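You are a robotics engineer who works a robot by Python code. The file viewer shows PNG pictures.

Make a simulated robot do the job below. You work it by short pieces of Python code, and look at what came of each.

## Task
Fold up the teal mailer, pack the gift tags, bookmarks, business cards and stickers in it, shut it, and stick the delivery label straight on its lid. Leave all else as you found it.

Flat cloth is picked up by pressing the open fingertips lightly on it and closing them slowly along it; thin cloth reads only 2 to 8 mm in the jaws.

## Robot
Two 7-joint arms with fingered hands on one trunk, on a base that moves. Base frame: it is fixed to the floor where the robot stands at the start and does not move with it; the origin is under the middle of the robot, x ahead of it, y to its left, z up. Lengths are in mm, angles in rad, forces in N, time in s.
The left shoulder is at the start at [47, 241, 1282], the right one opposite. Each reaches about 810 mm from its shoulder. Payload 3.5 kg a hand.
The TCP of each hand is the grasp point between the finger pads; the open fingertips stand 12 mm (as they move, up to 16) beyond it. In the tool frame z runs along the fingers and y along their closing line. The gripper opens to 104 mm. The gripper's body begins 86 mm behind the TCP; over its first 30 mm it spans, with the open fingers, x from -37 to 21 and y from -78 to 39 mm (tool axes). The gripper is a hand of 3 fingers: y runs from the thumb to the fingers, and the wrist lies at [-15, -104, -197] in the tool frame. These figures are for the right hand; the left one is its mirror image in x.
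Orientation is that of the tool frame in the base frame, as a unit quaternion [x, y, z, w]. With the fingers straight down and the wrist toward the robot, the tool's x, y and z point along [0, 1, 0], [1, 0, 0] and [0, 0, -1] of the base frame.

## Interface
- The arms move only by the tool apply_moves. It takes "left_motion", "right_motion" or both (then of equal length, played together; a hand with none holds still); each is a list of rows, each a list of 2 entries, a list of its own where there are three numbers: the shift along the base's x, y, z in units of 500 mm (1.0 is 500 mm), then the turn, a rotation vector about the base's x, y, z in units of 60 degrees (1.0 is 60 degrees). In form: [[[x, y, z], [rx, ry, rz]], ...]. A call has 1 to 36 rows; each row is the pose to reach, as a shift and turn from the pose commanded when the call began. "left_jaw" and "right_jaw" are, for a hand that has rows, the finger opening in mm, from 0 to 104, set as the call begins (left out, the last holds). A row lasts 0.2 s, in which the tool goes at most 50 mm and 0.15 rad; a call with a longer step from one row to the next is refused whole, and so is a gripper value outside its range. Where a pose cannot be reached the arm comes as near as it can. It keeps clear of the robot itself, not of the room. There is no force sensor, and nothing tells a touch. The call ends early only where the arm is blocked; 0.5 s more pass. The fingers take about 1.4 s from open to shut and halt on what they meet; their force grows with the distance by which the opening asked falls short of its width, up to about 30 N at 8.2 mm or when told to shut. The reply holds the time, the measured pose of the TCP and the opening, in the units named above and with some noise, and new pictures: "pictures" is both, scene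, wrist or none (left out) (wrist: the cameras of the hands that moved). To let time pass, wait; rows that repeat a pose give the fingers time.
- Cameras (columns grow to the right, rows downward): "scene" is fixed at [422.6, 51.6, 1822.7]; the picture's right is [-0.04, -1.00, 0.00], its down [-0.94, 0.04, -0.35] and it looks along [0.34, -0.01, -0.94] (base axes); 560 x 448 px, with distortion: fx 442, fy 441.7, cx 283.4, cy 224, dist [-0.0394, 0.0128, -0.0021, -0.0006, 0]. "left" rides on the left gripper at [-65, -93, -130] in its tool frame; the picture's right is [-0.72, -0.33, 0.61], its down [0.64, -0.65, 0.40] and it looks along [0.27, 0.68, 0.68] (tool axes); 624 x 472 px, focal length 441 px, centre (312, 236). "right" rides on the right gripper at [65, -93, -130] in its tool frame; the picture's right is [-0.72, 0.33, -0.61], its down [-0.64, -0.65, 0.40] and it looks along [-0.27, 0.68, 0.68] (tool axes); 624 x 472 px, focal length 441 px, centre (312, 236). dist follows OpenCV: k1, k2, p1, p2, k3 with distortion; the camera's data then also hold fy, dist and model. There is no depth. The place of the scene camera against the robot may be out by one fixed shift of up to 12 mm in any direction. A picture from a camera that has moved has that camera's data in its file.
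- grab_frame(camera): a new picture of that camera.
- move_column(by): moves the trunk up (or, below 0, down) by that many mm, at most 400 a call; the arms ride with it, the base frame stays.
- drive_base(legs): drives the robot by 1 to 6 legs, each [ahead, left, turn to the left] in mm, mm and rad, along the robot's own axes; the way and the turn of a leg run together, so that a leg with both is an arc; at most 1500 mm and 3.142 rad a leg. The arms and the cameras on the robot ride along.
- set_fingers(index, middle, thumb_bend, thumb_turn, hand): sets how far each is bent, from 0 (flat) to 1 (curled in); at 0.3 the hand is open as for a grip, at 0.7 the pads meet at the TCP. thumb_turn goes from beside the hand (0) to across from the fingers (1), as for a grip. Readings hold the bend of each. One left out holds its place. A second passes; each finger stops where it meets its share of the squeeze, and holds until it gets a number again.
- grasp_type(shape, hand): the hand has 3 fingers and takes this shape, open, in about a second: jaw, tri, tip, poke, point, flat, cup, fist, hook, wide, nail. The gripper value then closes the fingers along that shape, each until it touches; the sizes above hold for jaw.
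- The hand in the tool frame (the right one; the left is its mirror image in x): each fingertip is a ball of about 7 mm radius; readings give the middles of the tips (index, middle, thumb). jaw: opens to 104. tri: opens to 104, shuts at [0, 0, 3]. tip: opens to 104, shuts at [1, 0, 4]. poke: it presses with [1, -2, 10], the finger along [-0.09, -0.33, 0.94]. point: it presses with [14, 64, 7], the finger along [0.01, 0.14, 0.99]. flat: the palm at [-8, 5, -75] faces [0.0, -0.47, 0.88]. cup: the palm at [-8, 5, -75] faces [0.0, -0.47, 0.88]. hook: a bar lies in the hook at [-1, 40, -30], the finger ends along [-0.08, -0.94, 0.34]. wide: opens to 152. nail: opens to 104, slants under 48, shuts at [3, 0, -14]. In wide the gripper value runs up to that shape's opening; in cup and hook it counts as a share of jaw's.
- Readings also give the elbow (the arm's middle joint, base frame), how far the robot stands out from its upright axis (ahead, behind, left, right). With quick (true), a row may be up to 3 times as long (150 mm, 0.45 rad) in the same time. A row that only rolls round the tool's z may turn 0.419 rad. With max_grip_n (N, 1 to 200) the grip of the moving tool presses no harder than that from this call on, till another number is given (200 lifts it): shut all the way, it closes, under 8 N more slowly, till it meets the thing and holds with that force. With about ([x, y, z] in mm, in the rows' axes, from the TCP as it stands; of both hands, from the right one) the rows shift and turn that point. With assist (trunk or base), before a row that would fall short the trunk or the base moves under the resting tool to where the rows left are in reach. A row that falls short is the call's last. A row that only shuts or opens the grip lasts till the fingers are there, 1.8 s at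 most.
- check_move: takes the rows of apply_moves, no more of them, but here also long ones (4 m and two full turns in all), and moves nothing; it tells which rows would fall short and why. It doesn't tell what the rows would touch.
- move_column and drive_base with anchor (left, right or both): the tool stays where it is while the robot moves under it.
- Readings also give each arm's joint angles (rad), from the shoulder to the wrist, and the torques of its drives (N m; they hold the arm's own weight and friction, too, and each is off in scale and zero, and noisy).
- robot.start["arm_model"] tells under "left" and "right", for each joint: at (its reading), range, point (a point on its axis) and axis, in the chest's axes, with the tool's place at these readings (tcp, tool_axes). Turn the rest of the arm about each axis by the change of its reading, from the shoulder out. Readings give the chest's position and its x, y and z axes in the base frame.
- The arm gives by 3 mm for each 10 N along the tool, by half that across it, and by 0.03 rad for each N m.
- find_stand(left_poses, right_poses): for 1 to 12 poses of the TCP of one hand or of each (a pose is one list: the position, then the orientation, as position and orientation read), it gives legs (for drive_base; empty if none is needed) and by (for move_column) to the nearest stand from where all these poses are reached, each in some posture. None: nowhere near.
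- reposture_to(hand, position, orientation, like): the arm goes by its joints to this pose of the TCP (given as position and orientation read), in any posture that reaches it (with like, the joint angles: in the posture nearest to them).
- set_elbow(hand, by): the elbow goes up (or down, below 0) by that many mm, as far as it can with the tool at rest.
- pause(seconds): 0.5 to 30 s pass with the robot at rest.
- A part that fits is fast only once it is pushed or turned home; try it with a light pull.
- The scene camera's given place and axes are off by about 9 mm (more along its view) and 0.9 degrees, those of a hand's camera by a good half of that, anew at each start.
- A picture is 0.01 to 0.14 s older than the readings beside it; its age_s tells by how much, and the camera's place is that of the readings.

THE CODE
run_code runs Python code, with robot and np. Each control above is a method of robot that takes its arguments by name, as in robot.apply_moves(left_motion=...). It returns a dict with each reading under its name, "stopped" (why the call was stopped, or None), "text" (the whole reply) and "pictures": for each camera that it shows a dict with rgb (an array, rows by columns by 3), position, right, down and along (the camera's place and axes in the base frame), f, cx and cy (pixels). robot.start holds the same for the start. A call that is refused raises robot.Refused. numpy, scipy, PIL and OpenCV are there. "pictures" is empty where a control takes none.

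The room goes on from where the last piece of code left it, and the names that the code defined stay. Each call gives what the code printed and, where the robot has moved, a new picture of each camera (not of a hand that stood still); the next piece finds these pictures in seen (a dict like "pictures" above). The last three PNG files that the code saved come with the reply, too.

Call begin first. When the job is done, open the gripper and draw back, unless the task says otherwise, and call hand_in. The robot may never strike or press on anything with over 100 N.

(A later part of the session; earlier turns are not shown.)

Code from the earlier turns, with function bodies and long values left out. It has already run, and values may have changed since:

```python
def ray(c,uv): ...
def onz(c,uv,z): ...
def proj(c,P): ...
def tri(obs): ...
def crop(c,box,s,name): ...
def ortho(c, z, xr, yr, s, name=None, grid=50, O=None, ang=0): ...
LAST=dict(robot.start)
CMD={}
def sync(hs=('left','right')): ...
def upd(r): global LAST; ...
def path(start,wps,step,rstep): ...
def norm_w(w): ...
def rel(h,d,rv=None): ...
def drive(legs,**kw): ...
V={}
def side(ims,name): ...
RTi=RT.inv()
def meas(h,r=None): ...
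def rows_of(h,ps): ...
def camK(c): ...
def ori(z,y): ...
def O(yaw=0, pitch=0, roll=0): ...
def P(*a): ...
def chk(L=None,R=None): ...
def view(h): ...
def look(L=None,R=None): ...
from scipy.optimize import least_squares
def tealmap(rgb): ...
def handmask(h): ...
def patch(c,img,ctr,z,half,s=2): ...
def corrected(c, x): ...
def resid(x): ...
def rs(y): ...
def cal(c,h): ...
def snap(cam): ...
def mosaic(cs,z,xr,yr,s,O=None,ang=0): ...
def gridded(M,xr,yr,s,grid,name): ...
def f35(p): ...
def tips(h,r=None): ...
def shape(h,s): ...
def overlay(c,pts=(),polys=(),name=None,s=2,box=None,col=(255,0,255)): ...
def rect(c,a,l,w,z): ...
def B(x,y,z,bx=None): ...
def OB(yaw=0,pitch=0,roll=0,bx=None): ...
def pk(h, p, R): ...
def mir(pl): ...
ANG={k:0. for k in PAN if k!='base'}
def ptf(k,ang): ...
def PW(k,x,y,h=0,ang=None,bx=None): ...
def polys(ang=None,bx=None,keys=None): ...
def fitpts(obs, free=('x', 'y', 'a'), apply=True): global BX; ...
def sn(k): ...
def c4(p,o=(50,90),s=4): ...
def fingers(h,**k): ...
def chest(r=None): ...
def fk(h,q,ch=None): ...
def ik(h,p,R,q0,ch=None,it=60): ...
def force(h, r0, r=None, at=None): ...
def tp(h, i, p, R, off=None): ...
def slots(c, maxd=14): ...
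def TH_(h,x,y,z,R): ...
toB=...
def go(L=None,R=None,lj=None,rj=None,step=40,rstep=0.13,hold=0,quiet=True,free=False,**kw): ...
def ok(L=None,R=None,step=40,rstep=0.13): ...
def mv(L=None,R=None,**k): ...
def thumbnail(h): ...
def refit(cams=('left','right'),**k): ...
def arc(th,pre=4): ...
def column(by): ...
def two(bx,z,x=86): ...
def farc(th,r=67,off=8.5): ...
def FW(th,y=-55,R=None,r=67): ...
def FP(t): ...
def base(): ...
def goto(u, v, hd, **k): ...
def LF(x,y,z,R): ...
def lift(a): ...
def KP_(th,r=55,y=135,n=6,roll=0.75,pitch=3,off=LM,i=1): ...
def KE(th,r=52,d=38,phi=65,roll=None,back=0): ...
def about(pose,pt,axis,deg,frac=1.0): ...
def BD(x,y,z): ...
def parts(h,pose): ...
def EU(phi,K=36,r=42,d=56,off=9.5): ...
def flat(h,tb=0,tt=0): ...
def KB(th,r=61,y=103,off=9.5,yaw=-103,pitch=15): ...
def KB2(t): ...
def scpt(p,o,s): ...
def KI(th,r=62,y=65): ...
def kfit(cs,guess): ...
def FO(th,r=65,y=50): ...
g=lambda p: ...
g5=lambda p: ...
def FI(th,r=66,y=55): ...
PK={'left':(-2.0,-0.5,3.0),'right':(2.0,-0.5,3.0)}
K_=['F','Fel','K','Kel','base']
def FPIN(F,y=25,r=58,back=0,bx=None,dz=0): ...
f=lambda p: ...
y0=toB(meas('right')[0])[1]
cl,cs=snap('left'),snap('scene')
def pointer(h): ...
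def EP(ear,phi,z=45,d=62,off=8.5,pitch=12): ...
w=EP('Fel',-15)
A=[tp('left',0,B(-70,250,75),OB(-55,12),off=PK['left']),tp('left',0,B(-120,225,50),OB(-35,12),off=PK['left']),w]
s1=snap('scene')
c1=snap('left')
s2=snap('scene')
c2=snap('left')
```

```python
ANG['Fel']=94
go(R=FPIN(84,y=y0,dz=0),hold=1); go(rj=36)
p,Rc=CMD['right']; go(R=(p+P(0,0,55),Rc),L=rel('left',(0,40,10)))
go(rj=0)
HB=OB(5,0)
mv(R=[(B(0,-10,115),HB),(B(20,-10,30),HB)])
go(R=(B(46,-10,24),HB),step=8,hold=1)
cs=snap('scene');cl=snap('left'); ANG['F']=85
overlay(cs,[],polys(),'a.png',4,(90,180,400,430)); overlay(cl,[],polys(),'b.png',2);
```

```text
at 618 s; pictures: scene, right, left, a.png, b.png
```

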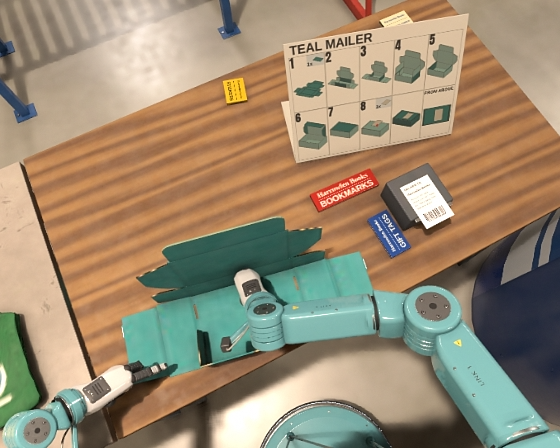

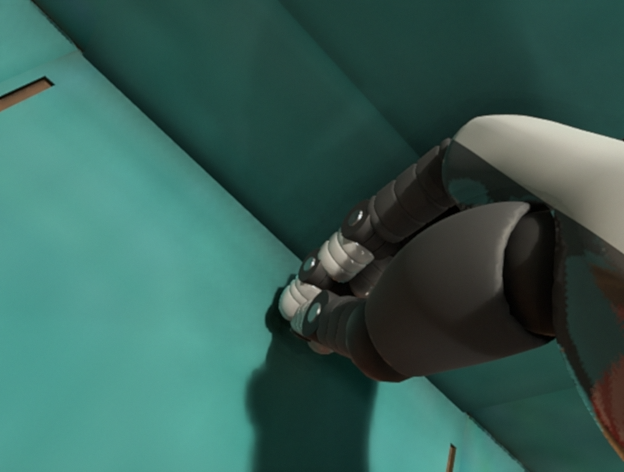

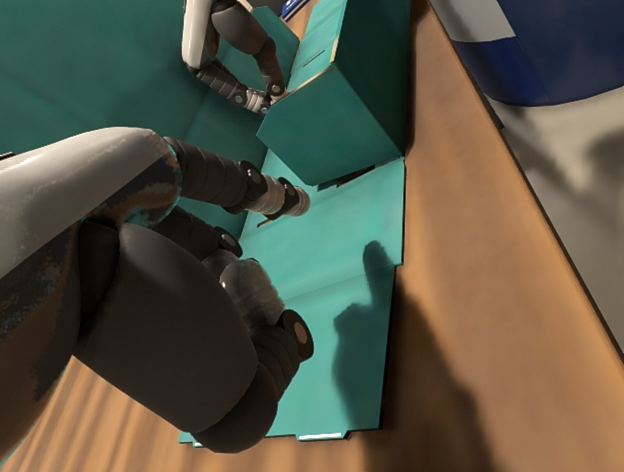

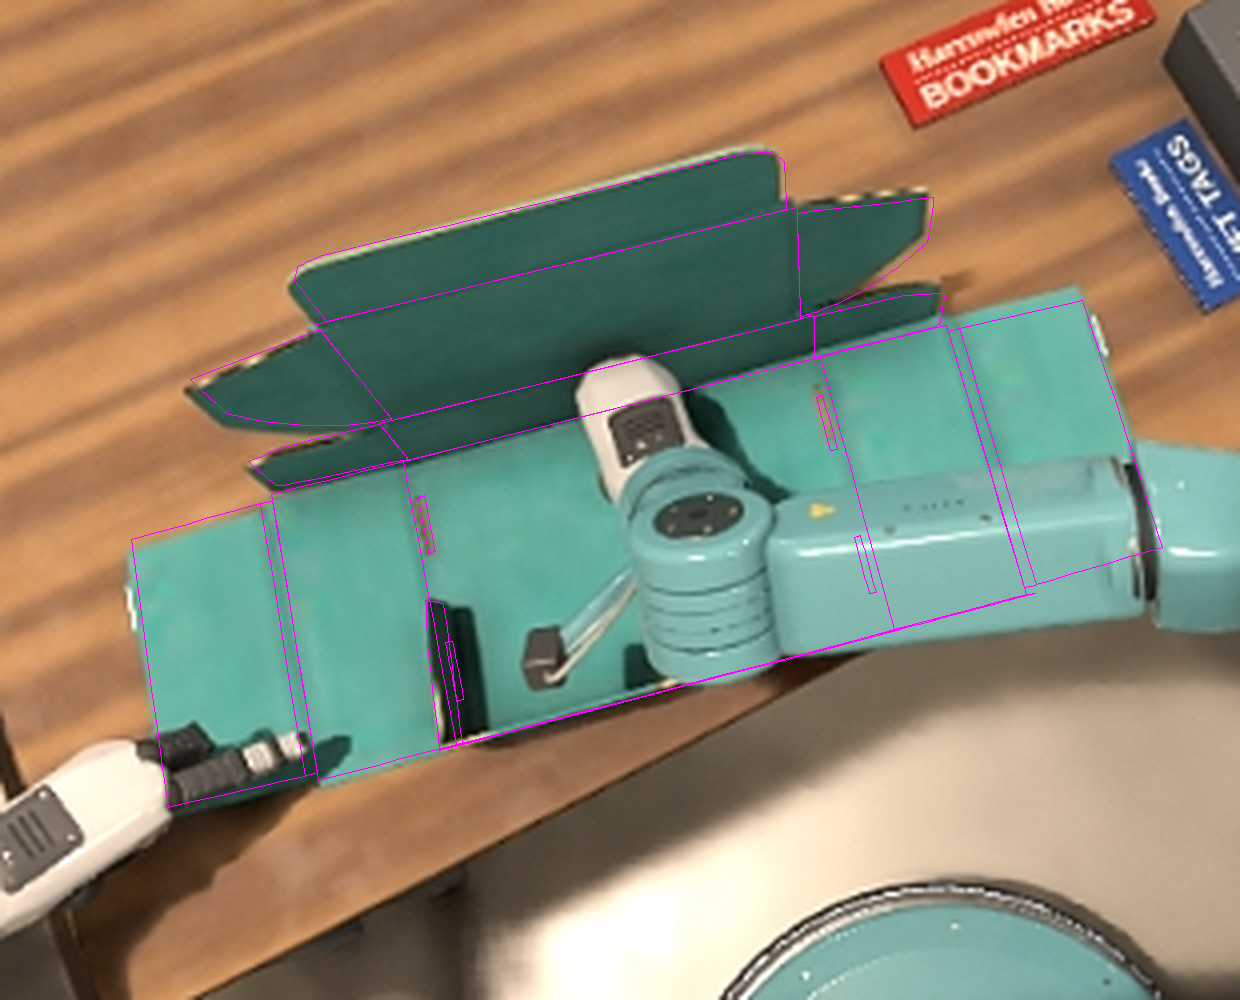

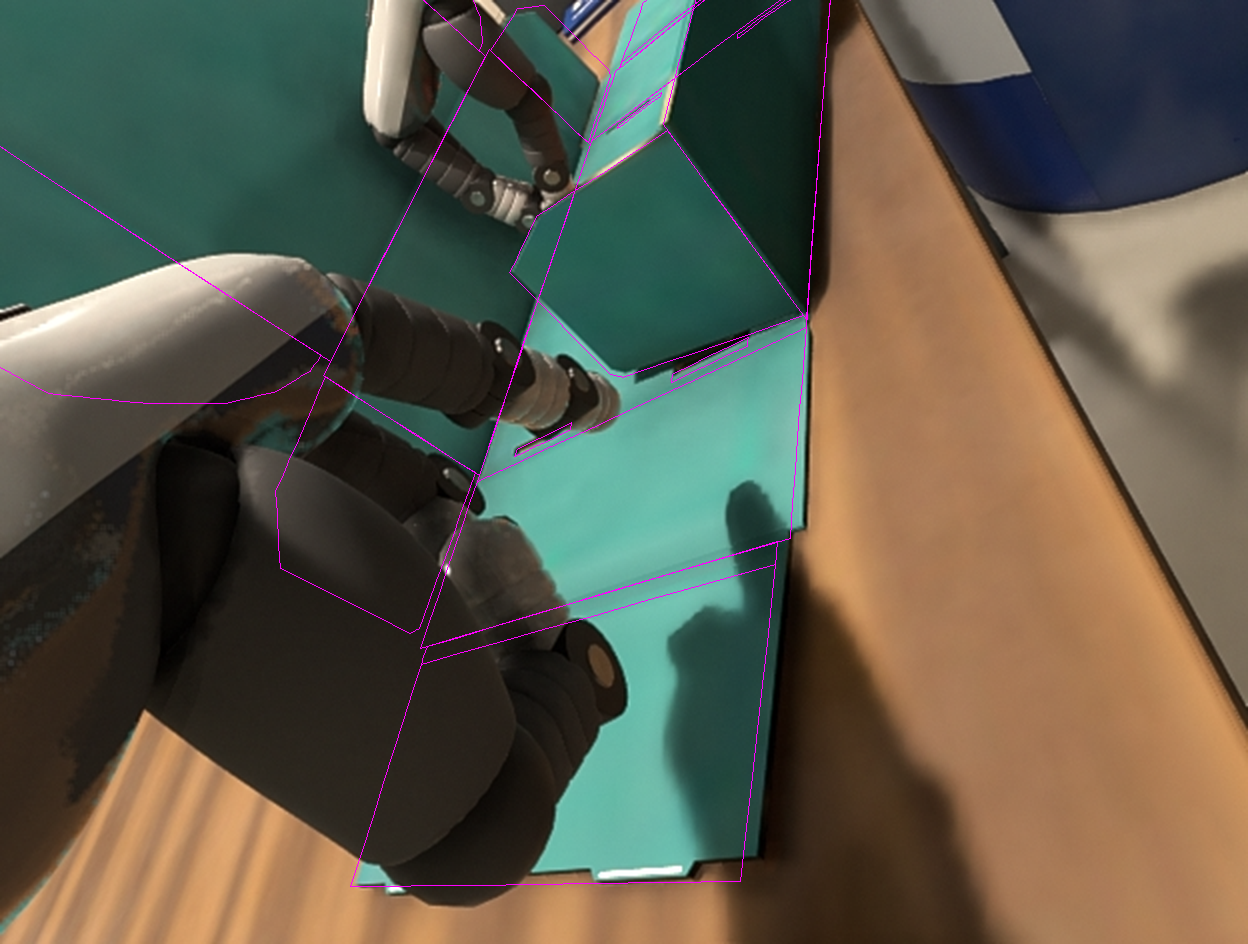

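```python
go(R=(B(50,-10,20),HB),step=8); go(R=(B(50,-10,6),HB),step=8,hold=1)
go(R=(B(50,-10,6),OB(5,-9)),hold=1)
cs=snap('scene'); cr=snap('right')
crop(cs,(90,180,400,430),4,'a.png')
w=EP('Kel',-18)
A=[tp('left',0,B(20,260,70),OB(-85,12),off=PK['left']),tp('left',0,B(115,235,50),OB(-112,12),off=PK['left']),w]
print(ok(L=A+[EP('Kel',t) for t in range(-15,135,20)]))
```

```text
OFF right at [ 617.48 -139.79  814.2 ] err [1.24 0.25 7.9 ] rot err [ 0.   -0.01  0.  ] w 0.2
OFF right at [ 619.82 -140.2   814.8 ] err [ 3.58 -0.16  8.5 ] rot err [ 0.   -0.01  0.01] w 0.2
('left hand would fall short', 'row 3, 4, 5, 6, 7, 8, 9 (row 3: the arm is stretched; short by 48.0 mm and 0.175 rad; another posture of the arm reaches the last pose; with assist the robot looks for a place from which the rows are in reach)')
False
at 620 s; pictures: scene, right, a.png
```

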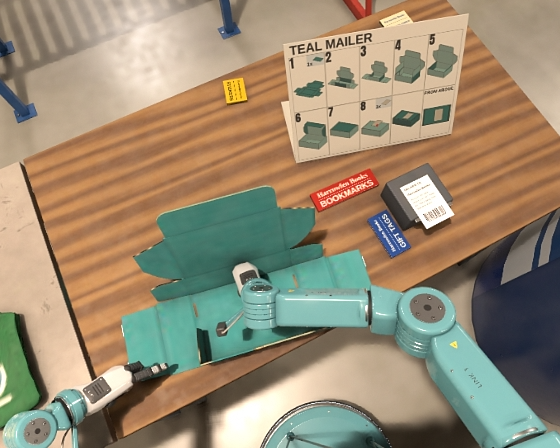

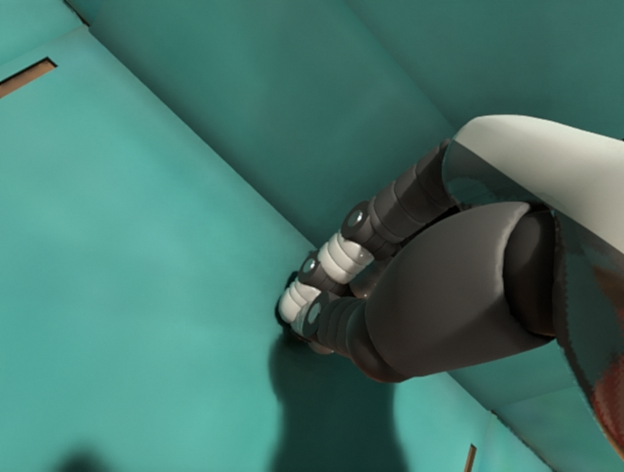

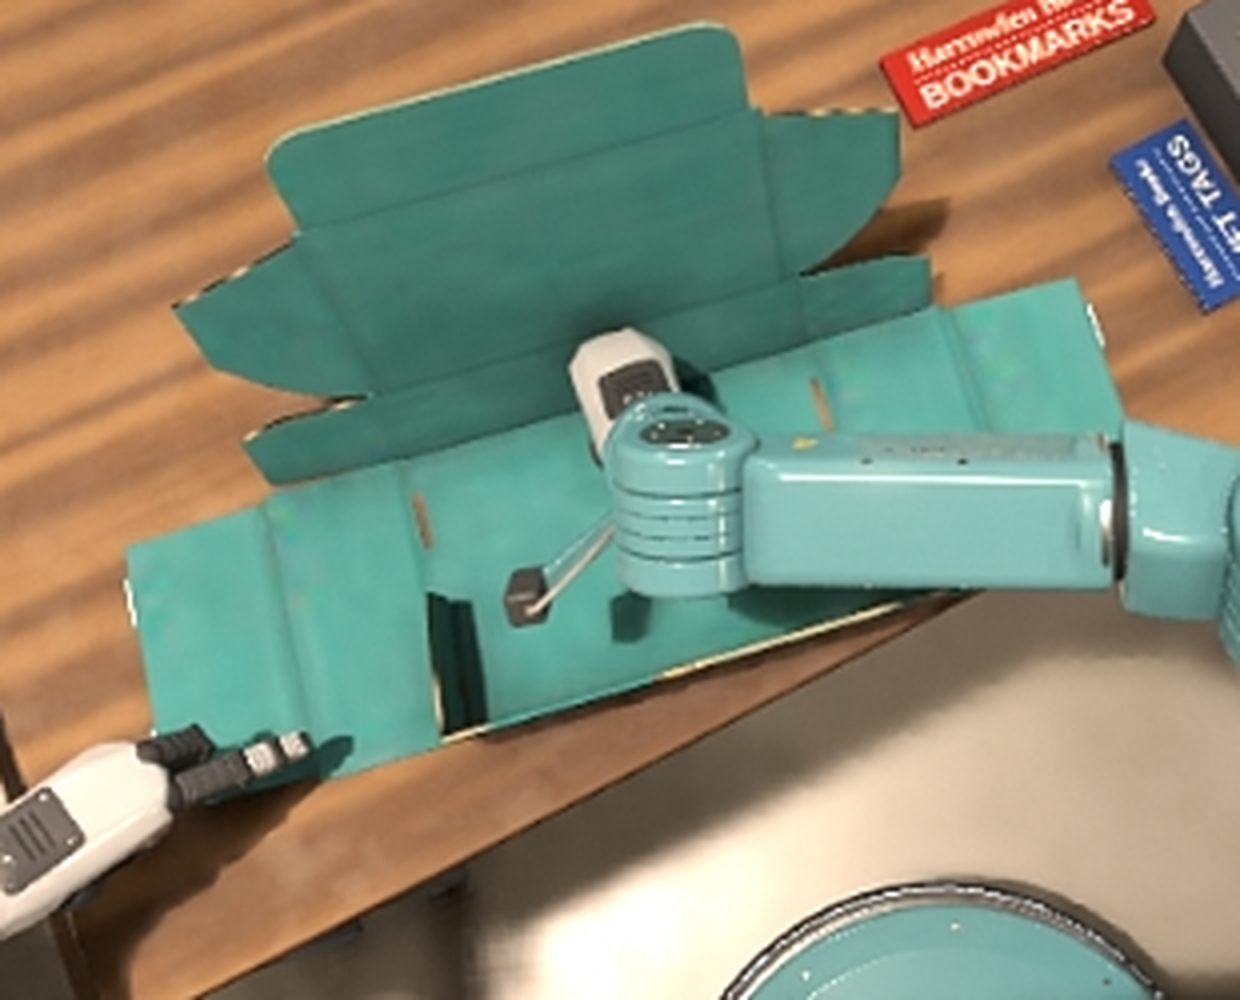

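```python
go(R=(B(46,-10,22),OB(5,-3)),step=8)
mv(L=tp('left',0,B(-20,270,110),OB(-75,12),off=PK['left']))
goto(150,-70,-22,anchor='right')
go(R=(B(50,-10,20),OB(5,-2)),step=8); go(R=(B(50,-10,6),OB(5,-2)),step=8,hold=1)
go(R=(B(50,-10,6),OB(5,-5)),hold=1)
mv(L=tp('left',0,B(10,260,90),OB(-85,12),off=PK['left']))
cs=snap('scene'); cl=snap('left'); cr=snap('right')
ANG['K']=80
o=slots(cl)+slots(cr); print(len(o))
overlay(cs,[],polys(),'a.png',4,(90,180,400,430)); overlay(cl,[],polys(),'b.png',2);
```

```text
base [164.2, -3.4, 0.046] [507.0, 240.0, 597.0, 295.0]
base uv [148.  -71.2 -21.9]
OFF right at [ 616.04 -139.58  814.7 ] err [-0.2   0.47  8.4 ] rot err [ 0.   -0.01 -0.  ] w 0.2
OFF right at [ 617.83 -139.74  814.2 ] err [1.6  0.31 7.9 ] rot err [ 0.01 -0.01  0.  ] w 0.2
0
at 630 s; pictures: scene, right, left, a.png, b.png
```

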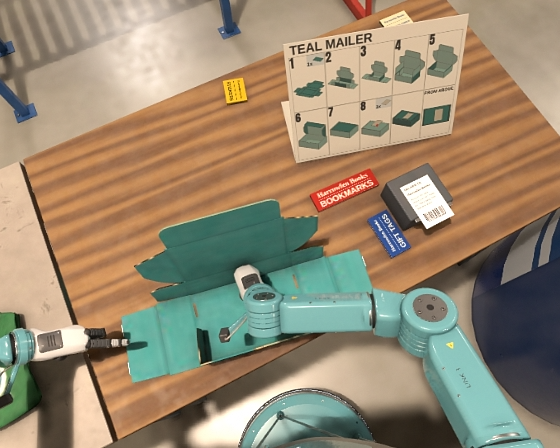

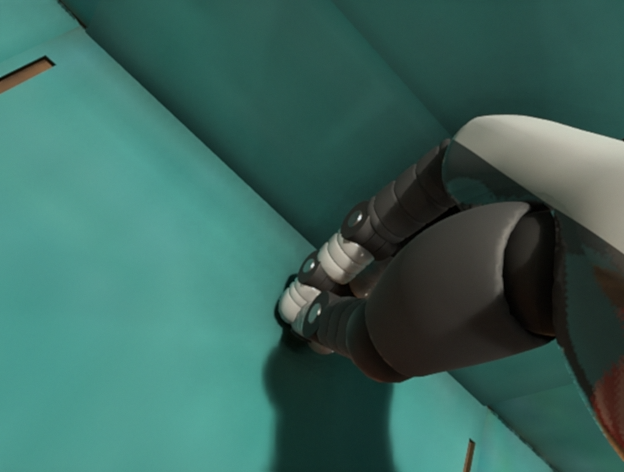

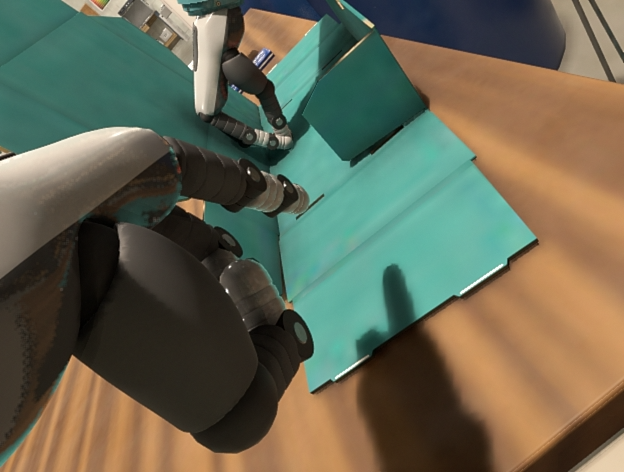

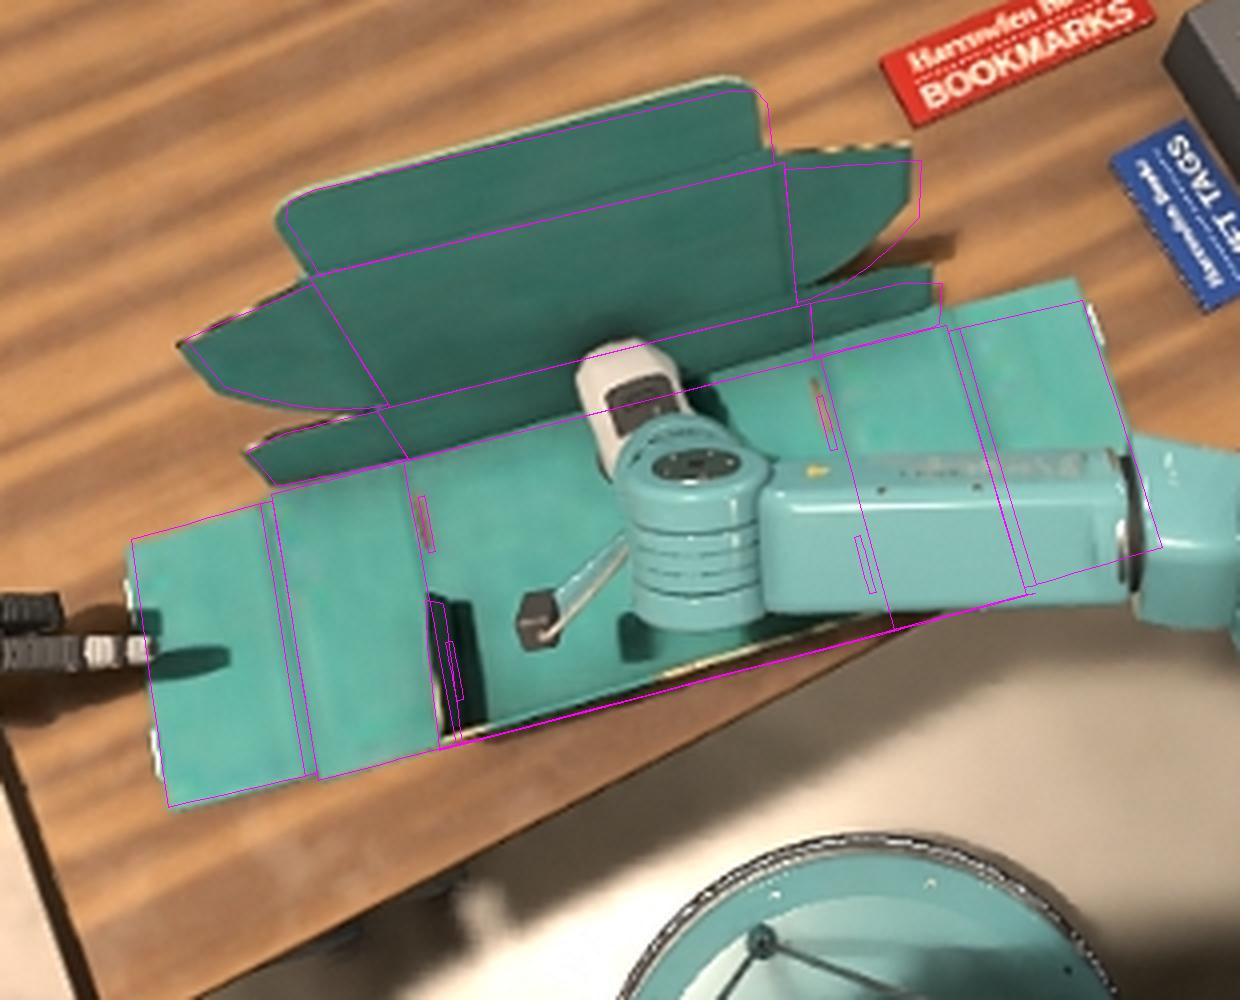

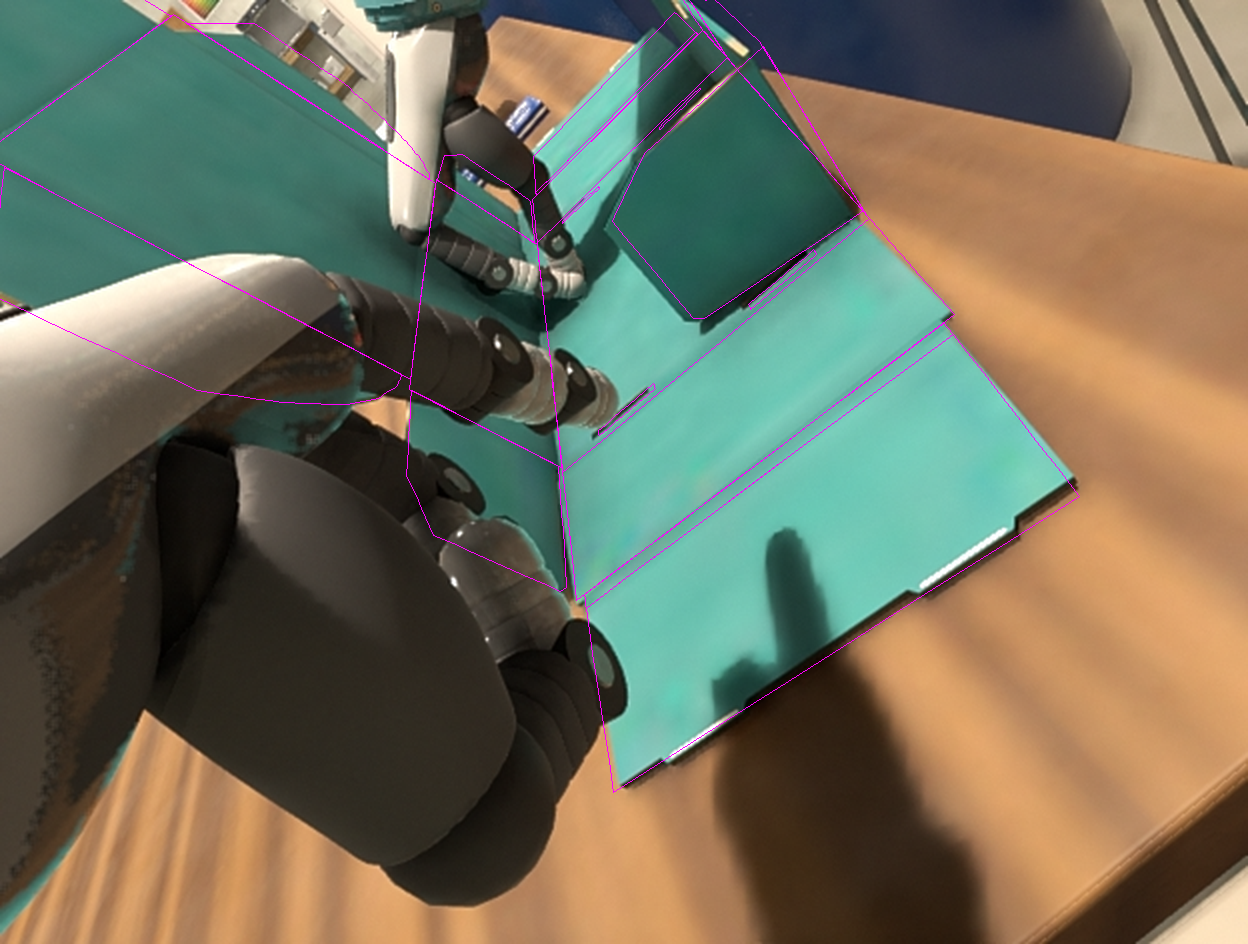

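```python
fitpts([(cs,f((127,547)),'Il',76,287.5),(cs,f((171,813)),'Il',-76,287.5),(cs,f((1075,277)),'Ir',76,-287.5),(cl,(538,241),'Il',-76,287.5),(cl,(310,393),'Il',76,287.5),(cs,f((177,344)),'Wl',287,184),(cs,f((911,143)),'Wr',287,-184)],('x','y','a','K'))
def EP(ear,phi,z=45,d=62,off=8.5,pitch=12):
    s=1 if ear[-1]=='l' else -1; h='left' if s==1 else 'right'; fr=ear[0]=='F'
    p=PW(ear,(-1 if fr else 1)*(82+z),s*(122.5+d),-off,dict(ANG,**{ear:phi}))
    yaw=-28-0.58*phi if fr else np.interp(phi,[0,45,135],[-100,-97,-72])
    return tp(h,0,p,OB(s*yaw,pitch),off=PK[h])
w=EP('Kel',-18)
A=[tp('left',0,B(70,235,60),OB(-95,12),off=PK['left']),tp('left',0,B(118,228,45),OB(-100,12),off=PK['left']),w]
print(ok(L=A+[EP('Kel',t) for t in range(-15,135,20)]))
mv(L=A)
go(L=[EP('Kel',t) for t in range(0,61,10)],step=12,hold=1); print(toB(tips('left')[0]))
overlay(snap('scene'),tips('left'),polys(dict(ANG,Kel=60),keys=K_),'a.png',6,(100,240,290,410));
```

```text
{'x': np.float64(575.4), 'y': np.float64(-122.2), 'a': np.float64(-11.1), 'K': np.float64(80.5)} res [1.4 1.5 0.5 1.5 2.  1.5 0.5]
True
[ 23.38 167.89  51.06]
at 636 s; pictures: scene, left, a.png
```

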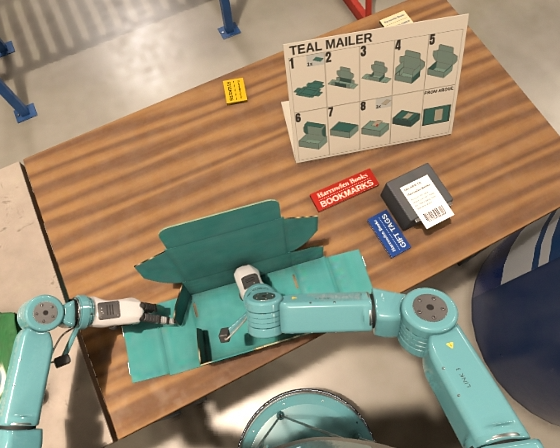

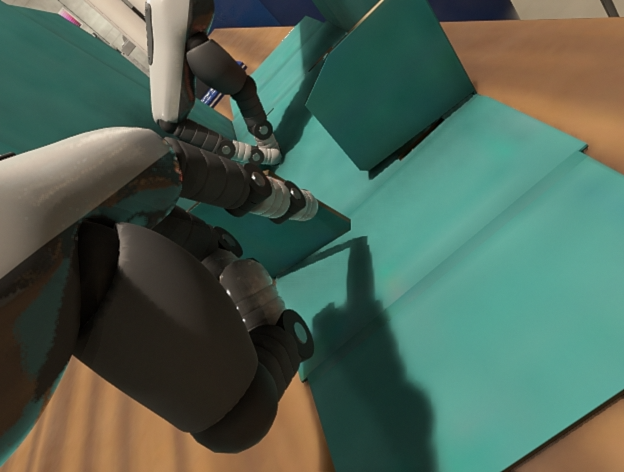

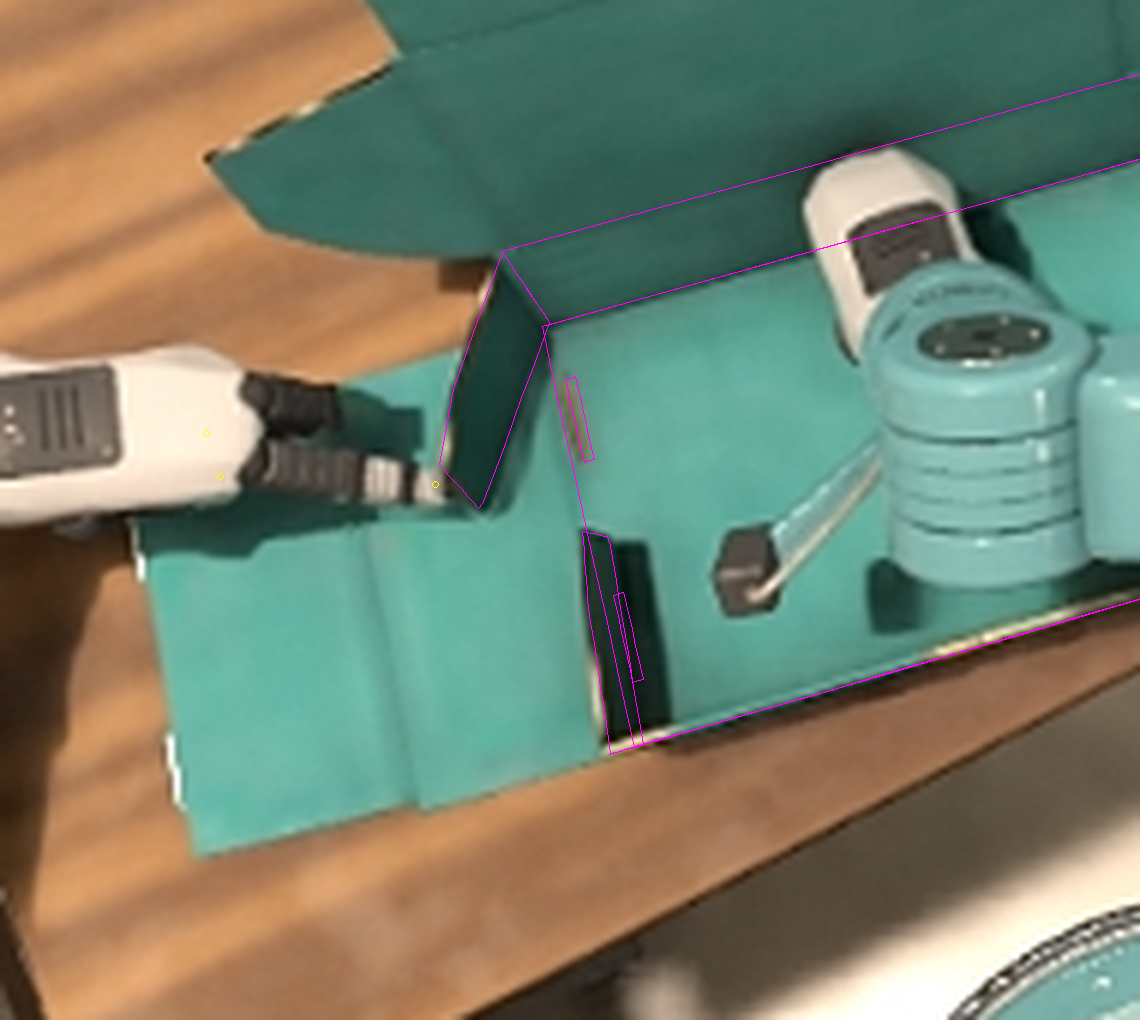

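```python
print(LAST['left_fingertips'][0],PK['left'])
def earphi(ear,h):
    # ear angle implied by the fingertip
    t=tips(h)[0]; R_,t_=ptf(ear[0],ANG); q=R_.T@(toB(t)-P(0,0,1)-t_); s=1 if ear[-1]=='l' else -1
    dy=s*q[1]-122.5; r=np.hypot(dy,q[2]); return np.degrees(np.arctan2(q[2],dy)+np.arcsin(8.5/r)),r
def earpush(ear,angs,d=56):
    h='left' if ear[-1]=='l' else 'right'
    for a in angs:
        PK[h]=tuple(LAST[h+'_fingertips'][0])
        go(**{h[0].upper():EP(ear,a,d=d)},step=8,hold=1); print(a,np.round(earphi(ear,h),1),LAST[h+'_fingertips'][0])
earpush('Kel',[62,80,98,112,123,131])
s1=snap('scene')
go(L=[EP('Kel',t,d=56) for t in (115,100,85,70,58)],step=12,hold=1); s2=snap('scene'); c2=snap('left')
side([overlay(s1,[],polys(dict(ANG,Kel=131),keys=K_),None,5,(140,265,270,385)),overlay(s2,[],polys(dict(ANG,Kel=88),keys=K_),None,5,(140,265,270,385))],'a.png')
```

```text
[-20.3, 56.4, 2.6] (-5.5, 61.4, 2.5)
62 [61.9 60.1] [-20.3, 56.4, 2.6]
OFF left at [662.59  63.19 843.7 ] err [-3.89  2.33 -1.63] rot err [ 0. -0. -0.] w 60.4
80 [79.2 61. ] [-20.3, 56.4, 2.6]
98 [96.9 61. ] [-20.3, 56.4, 2.6]
OFF left at [646.16  34.63 845.  ] err [-4.53  0.37 -0.57] rot err [-0.01 -0.   -0.  ] w 60.4
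112 [110.8  61.1] [-20.3, 56.4, 2.6]
OFF left at [644.26  26.38 846.  ] err [-4.83  1.89  1.01] rot err [ 0. -0. -0.] w 60.4
123 [119.6  61.1] [-20.3, 56.4, 2.6]
131 [128.2  58.6] [-20.3, 56.4, 2.6]
at 644 s; pictures: scene, left, a.png
```

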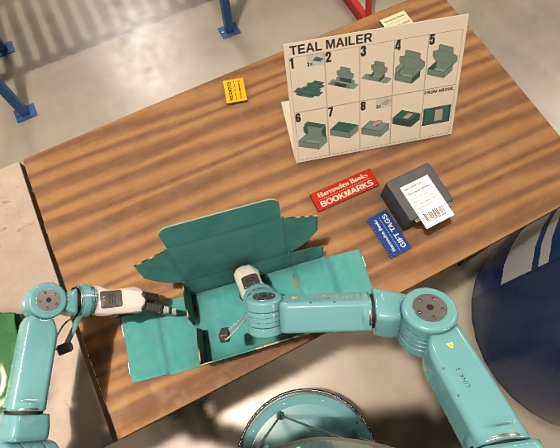

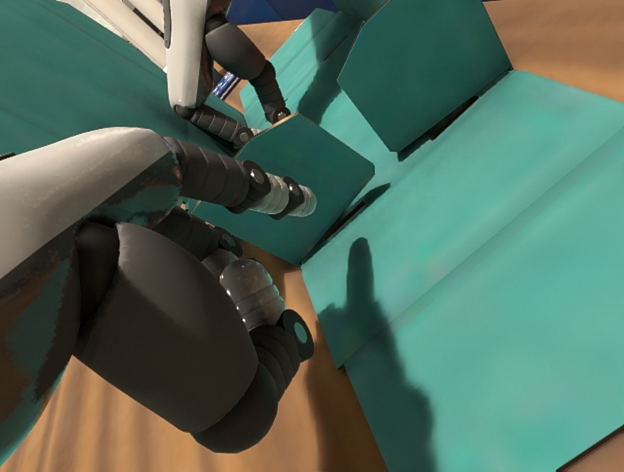

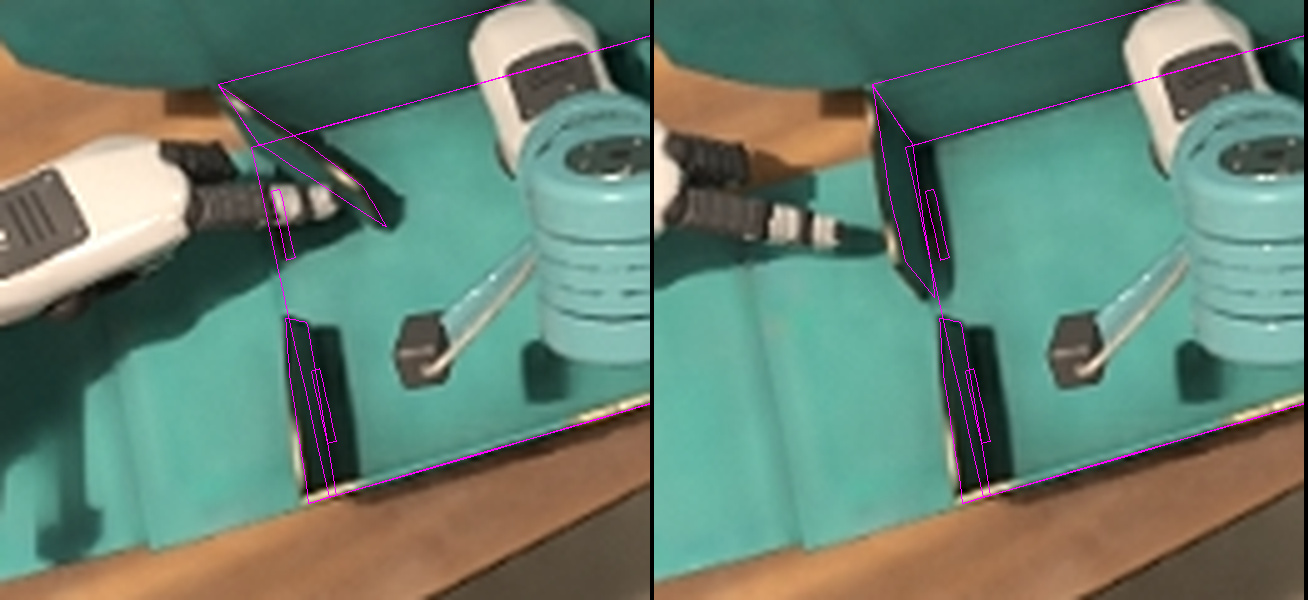

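```python
ANG['Kel']=85
go(R=(B(40,-10,30),OB(5,0)),L=rel('left',(0,40,20)))
mv(R=[(B(10,-20,130),OB(5,0)),(B(-20,-180,150),OB(40,5))],L=(B(-30,230,160),OB(-50,5)))
goto(85,-165,-3)
shape('left','jaw'); go(lj=0,max_grip_n=200); pointer('right')
HB=OB(-5,-2)
mv(L=[(B(0,60,140),OB(-15,0)),(B(20,10,110),HB),(B(30,10,30),HB)],R=tp('right',0,B(10,-260,100),OB(85,12),off=PK['right']))
go(L=(B(50,10,20),HB),step=8); go(L=(B(50,10,6),HB),step=8,hold=1); go(L=(B(50,10,6),OB(-5,-5)),hold=1)
cs=snap('scene'); cr=snap('right')
overlay(cs,[],polys(),'a.png',4,(90,180,400,430)); overlay(cr,[],polys(),'b.png',2);
```

```text
OFF left at [681.7 113.5 861.8] err [-4.15 -0.46 -1.77] rot err [-0. -0.  0.] w 61.4
base [144.8, -118.6, 0.371] [467.0, 240.0, 591.0, 508.0]
base uv [  82.5 -168.    -3.3]
right [0.28, 0.93, 1.0, 1.0] [[5.5, 61.4, 2.4], [-8.8, -4.2, -46.7], [7.1, -2.9, -40.0]]
OFF left at [ 628.21 -120.84  813.2 ] err [1.86 1.2  6.9 ] rot err [-0. -0.  0.] w 0.0
OFF left at [ 629.61 -121.15  813.4 ] err [3.26 0.89 7.1 ] rot err [-0.   -0.01  0.  ] w 0.0
at 670 s; pictures: scene, right, left, a.png, b.png
```

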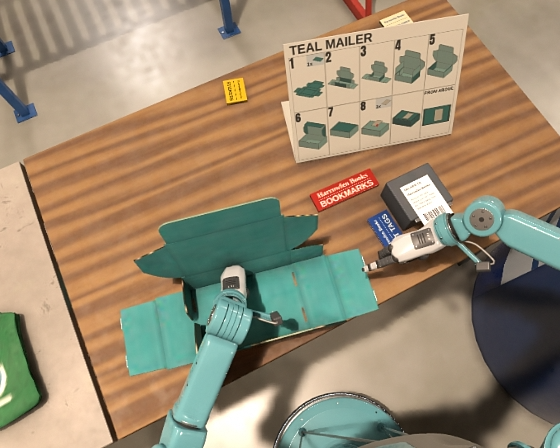

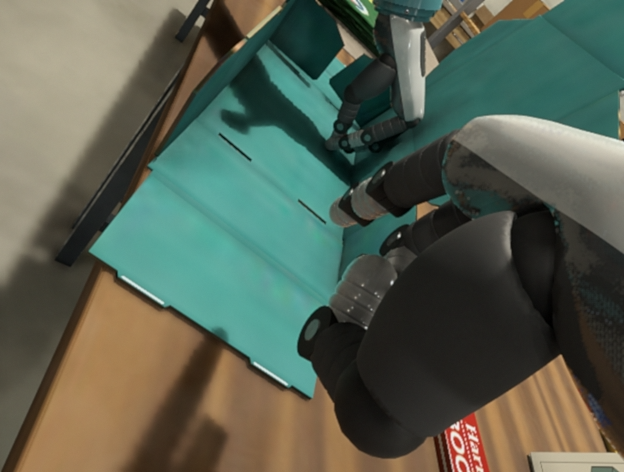

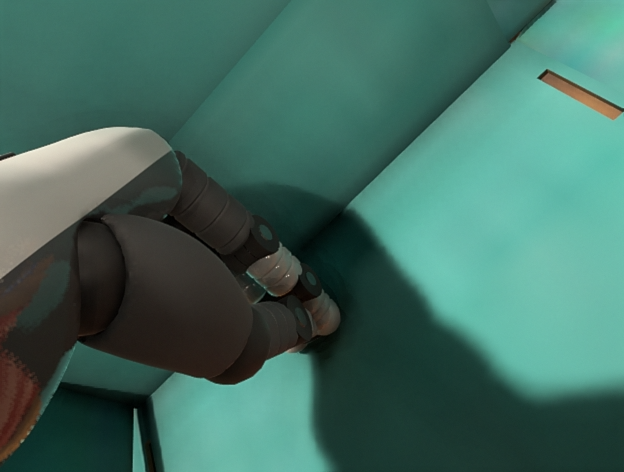

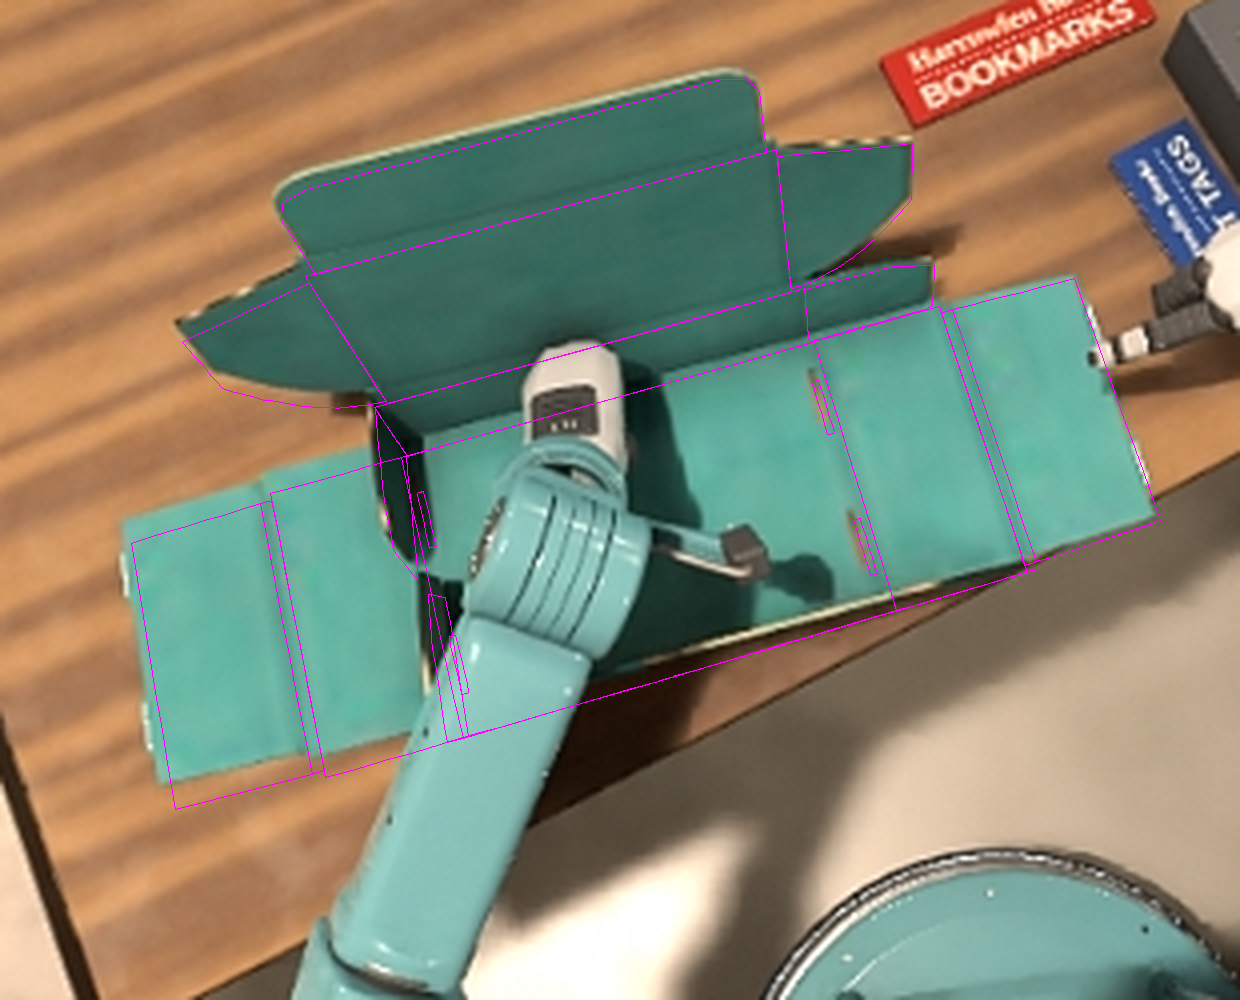

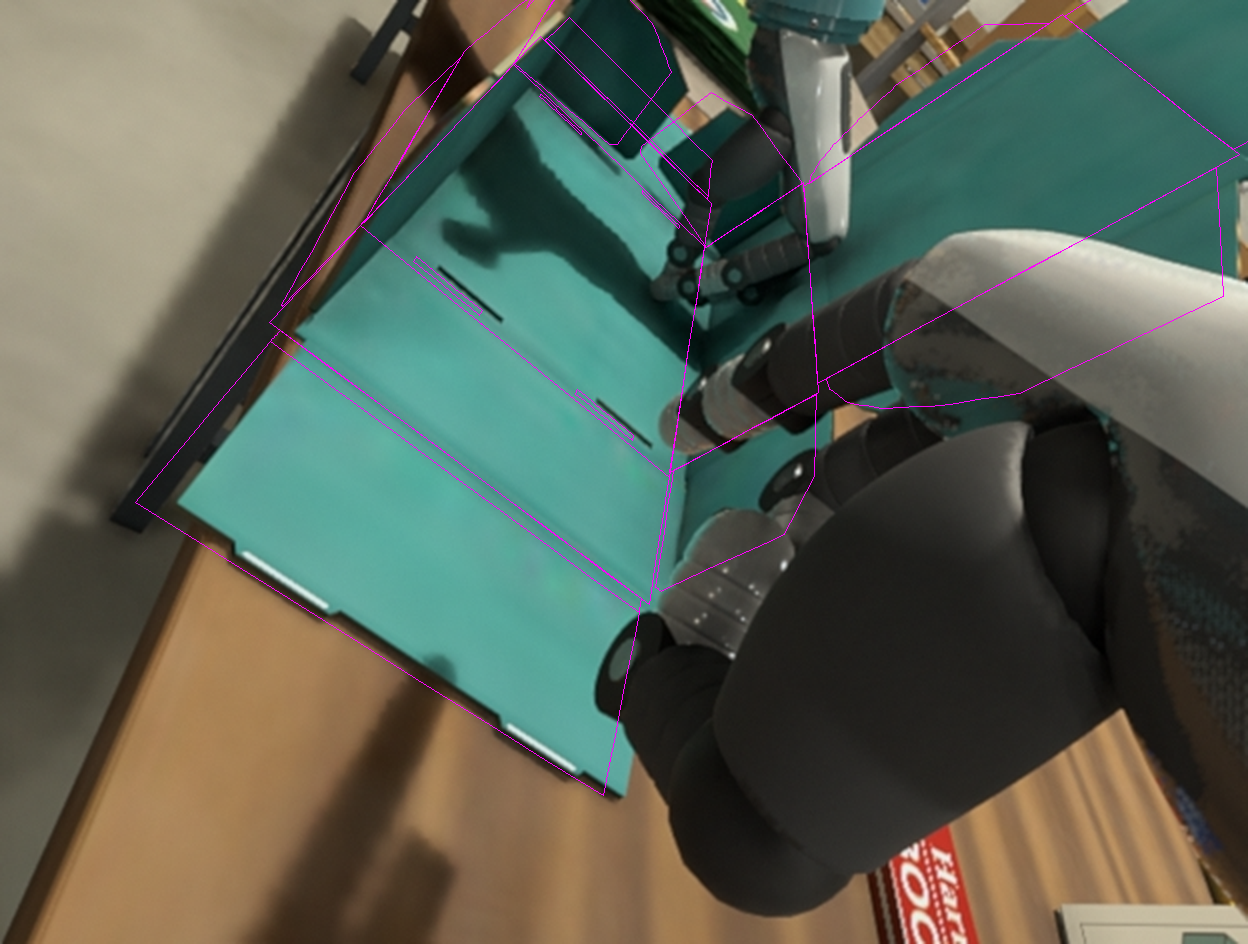

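```python
fitpts([(cs,f((122,521)),'Il',76,287.5),(cs,f((160,785)),'Il',-76,287.5),(cs,f((1075,275)),'Ir',76,-287.5),(cr,(89,250),'Ir',-76,-287.5),(cr,(312,398),'Ir',76,-287.5),(cr,(235,147),'base',-42.5,-119.5),(cr,(312,211),'base',42.5,-119.5),(cs,f((174,321)),'Wl',287,184),(cs,f((911,137)),'Wr',287,-184)],('x','y','a','K'))
pts=np.array([onz(cs,p,0)[:2] for p in [(472,300),(474,325),(481,347),(505,385),(530,407),(556,421),(477,275),(488,255)]])
sol=least_squares(lambda q:np.linalg.norm(pts-q[:2],axis=1)-q[2],[200,-1200,300]); print('drum',sol.x,sol.fun)
DR=sol.x; CR=cal(V['c_r'],'right')
for z in (900,1000,1050,1100):
    print(z,[round(np.linalg.norm(onz(CR,p,z)[:2]-DR[:2])) for p in [(452,75),(465,42),(490,28),(540,58),(600,128)]])
print(RTi.apply(LAST['right_elbow']))
```

```text
{'x': np.float64(588.1), 'y': np.float64(-119.6), 'a': np.float64(-12.1), 'K': np.float64(81.8)} res [1.1 0.7 3.  1.4 1.1 0.8 0.8 0.8 1.7]
drum [   79.45 -1290.51   418.07] [ 1.52  0.78 -0.95 -1.31 -0.62  1.28  0.73 -1.43]
900 [431, 580, 799, 1044, 1183]
1000 [446, 441, 476, 529, 549]
1050 [527, 482, 433, 357, 262]
1100 [637, 585, 510, 379, 216]
[ 247.58 -685.82 1127.1 ]
at 670 s; pictures: none, as the robot has not moved
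```

```python
w=EP('Ker',-18,d=58)
A=[tp('right',0,B(70,-230,70),OB(95,12),off=PK['right']),tp('right',0,B(116,-224,50),OB(100,12),off=PK['right']),w]
print(ok(R=A+[EP('Ker',t) for t in range(-15,135,20)]))
mv(R=A)
go(R=[EP('Ker',t,d=56) for t in (-5,10)],step=10)
earpush('Ker',[22,42,62,80,98,112,123,133])
s1=snap('scene')
go(R=[EP('Ker',t,d=56) for t in (115,100,85,70,58)],step=12,hold=1); s2=snap('scene'); c2=snap('right')
K_=['F','Fel','K','Kel','base','Fer','Ker']
side([overlay(s1,[],polys(dict(ANG,Ker=131),keys=K_),None,5,(240,225,370,345)),overlay(s2,[],polys(dict(ANG,Ker=88),keys=K_),None,5,(240,225,370,345))],'a.png')
```

```text
True
22 [24.8 57.4] [8.0, 63.6, 0.7]
42 [43.5 63.9] [15.3, 61.3, 2.0]
62 [44.6 44.5] [-5.1, 58.2, 1.5]
80 [80.1 56.7] [-5.1, 58.2, 1.5]
98 [97.9 56.2] [-5.1, 58.2, 1.5]
112 [111.2  56.3] [-5.1, 58.2, 1.5]
123 [121.1  56.2] [-5.1, 58.2, 1.5]
133 [134.5  56.6] [-4.8, 58.2, 1.9]
at 685 s; pictures: scene, right, a.png
```

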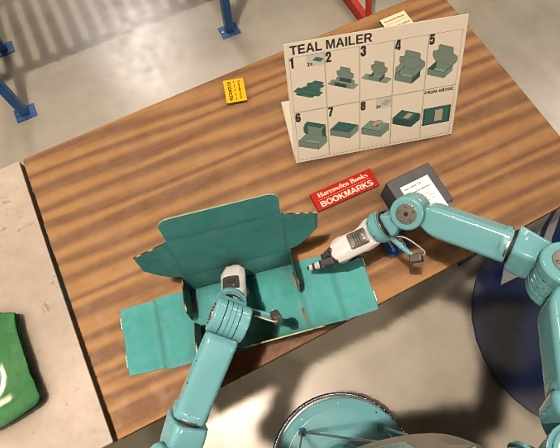

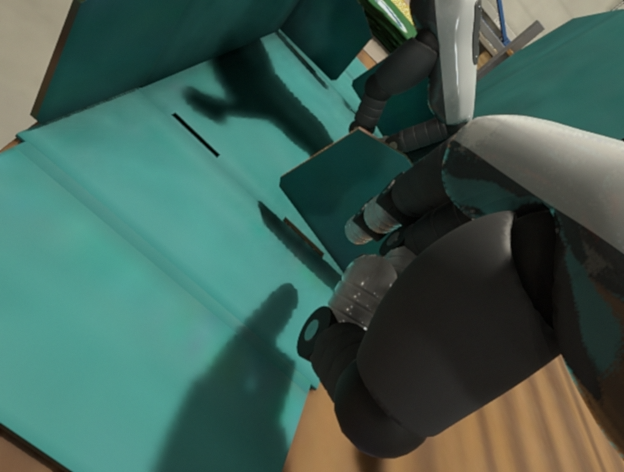

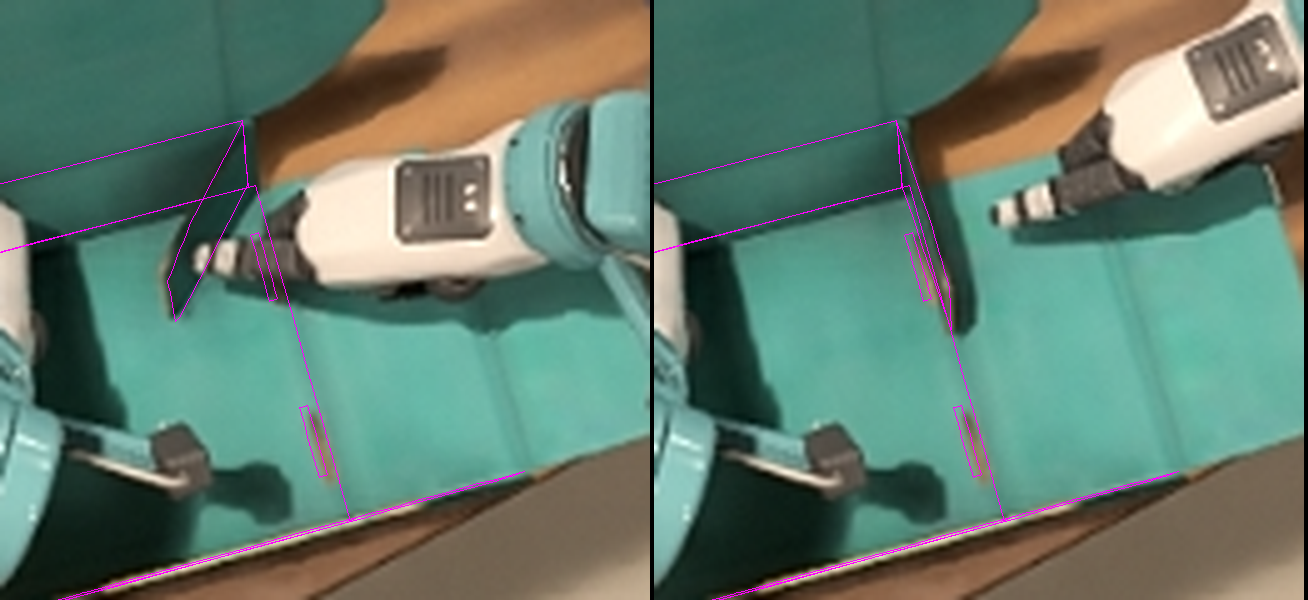

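```python
ANG['Ker']=90
go(L=(B(38,10,30),OB(-5,0)),R=rel('right',(-10,-30,30)))
mv(L=[(B(10,0,130),OB(-5,0))],R=tp('right',0,B(-20,-240,110),OB(70,12),off=PK['right']))
goto(10,-130,-8,anchor='both')
go(lj=40)
cs=snap('scene'); cr=snap('right'); cl=snap('left')
o=slots(cr)+slots(cl); print(len(o)); 
if len(o)>=2: fitpts(o+[(cs,f((122,521)),'Il',76,287.5),(cs,f((160,785)),'Il',-76,287.5),(cs,f((1075,275)),'Ir',76,-287.5)])
overlay(cs,[],polys(),'a.png',4,(90,180,400,430)); side([overlay(cl,[],polys(),s=1),overlay(cr,[],polys(),s=1)],'b.png')
```

```text
base [63.7, -108.9, 0.284] [625.0, 240.0, 368.0, 554.0]
base uv [  12.8 -125.5   -8.3]
2
{'x': np.float64(587.2), 'y': np.float64(-121.5), 'a': np.float64(-12.0)} res [0.6 1.3 0.9 1.1 2.5]
at 693 s; pictures: scene, right, left, a.png, b.png
```

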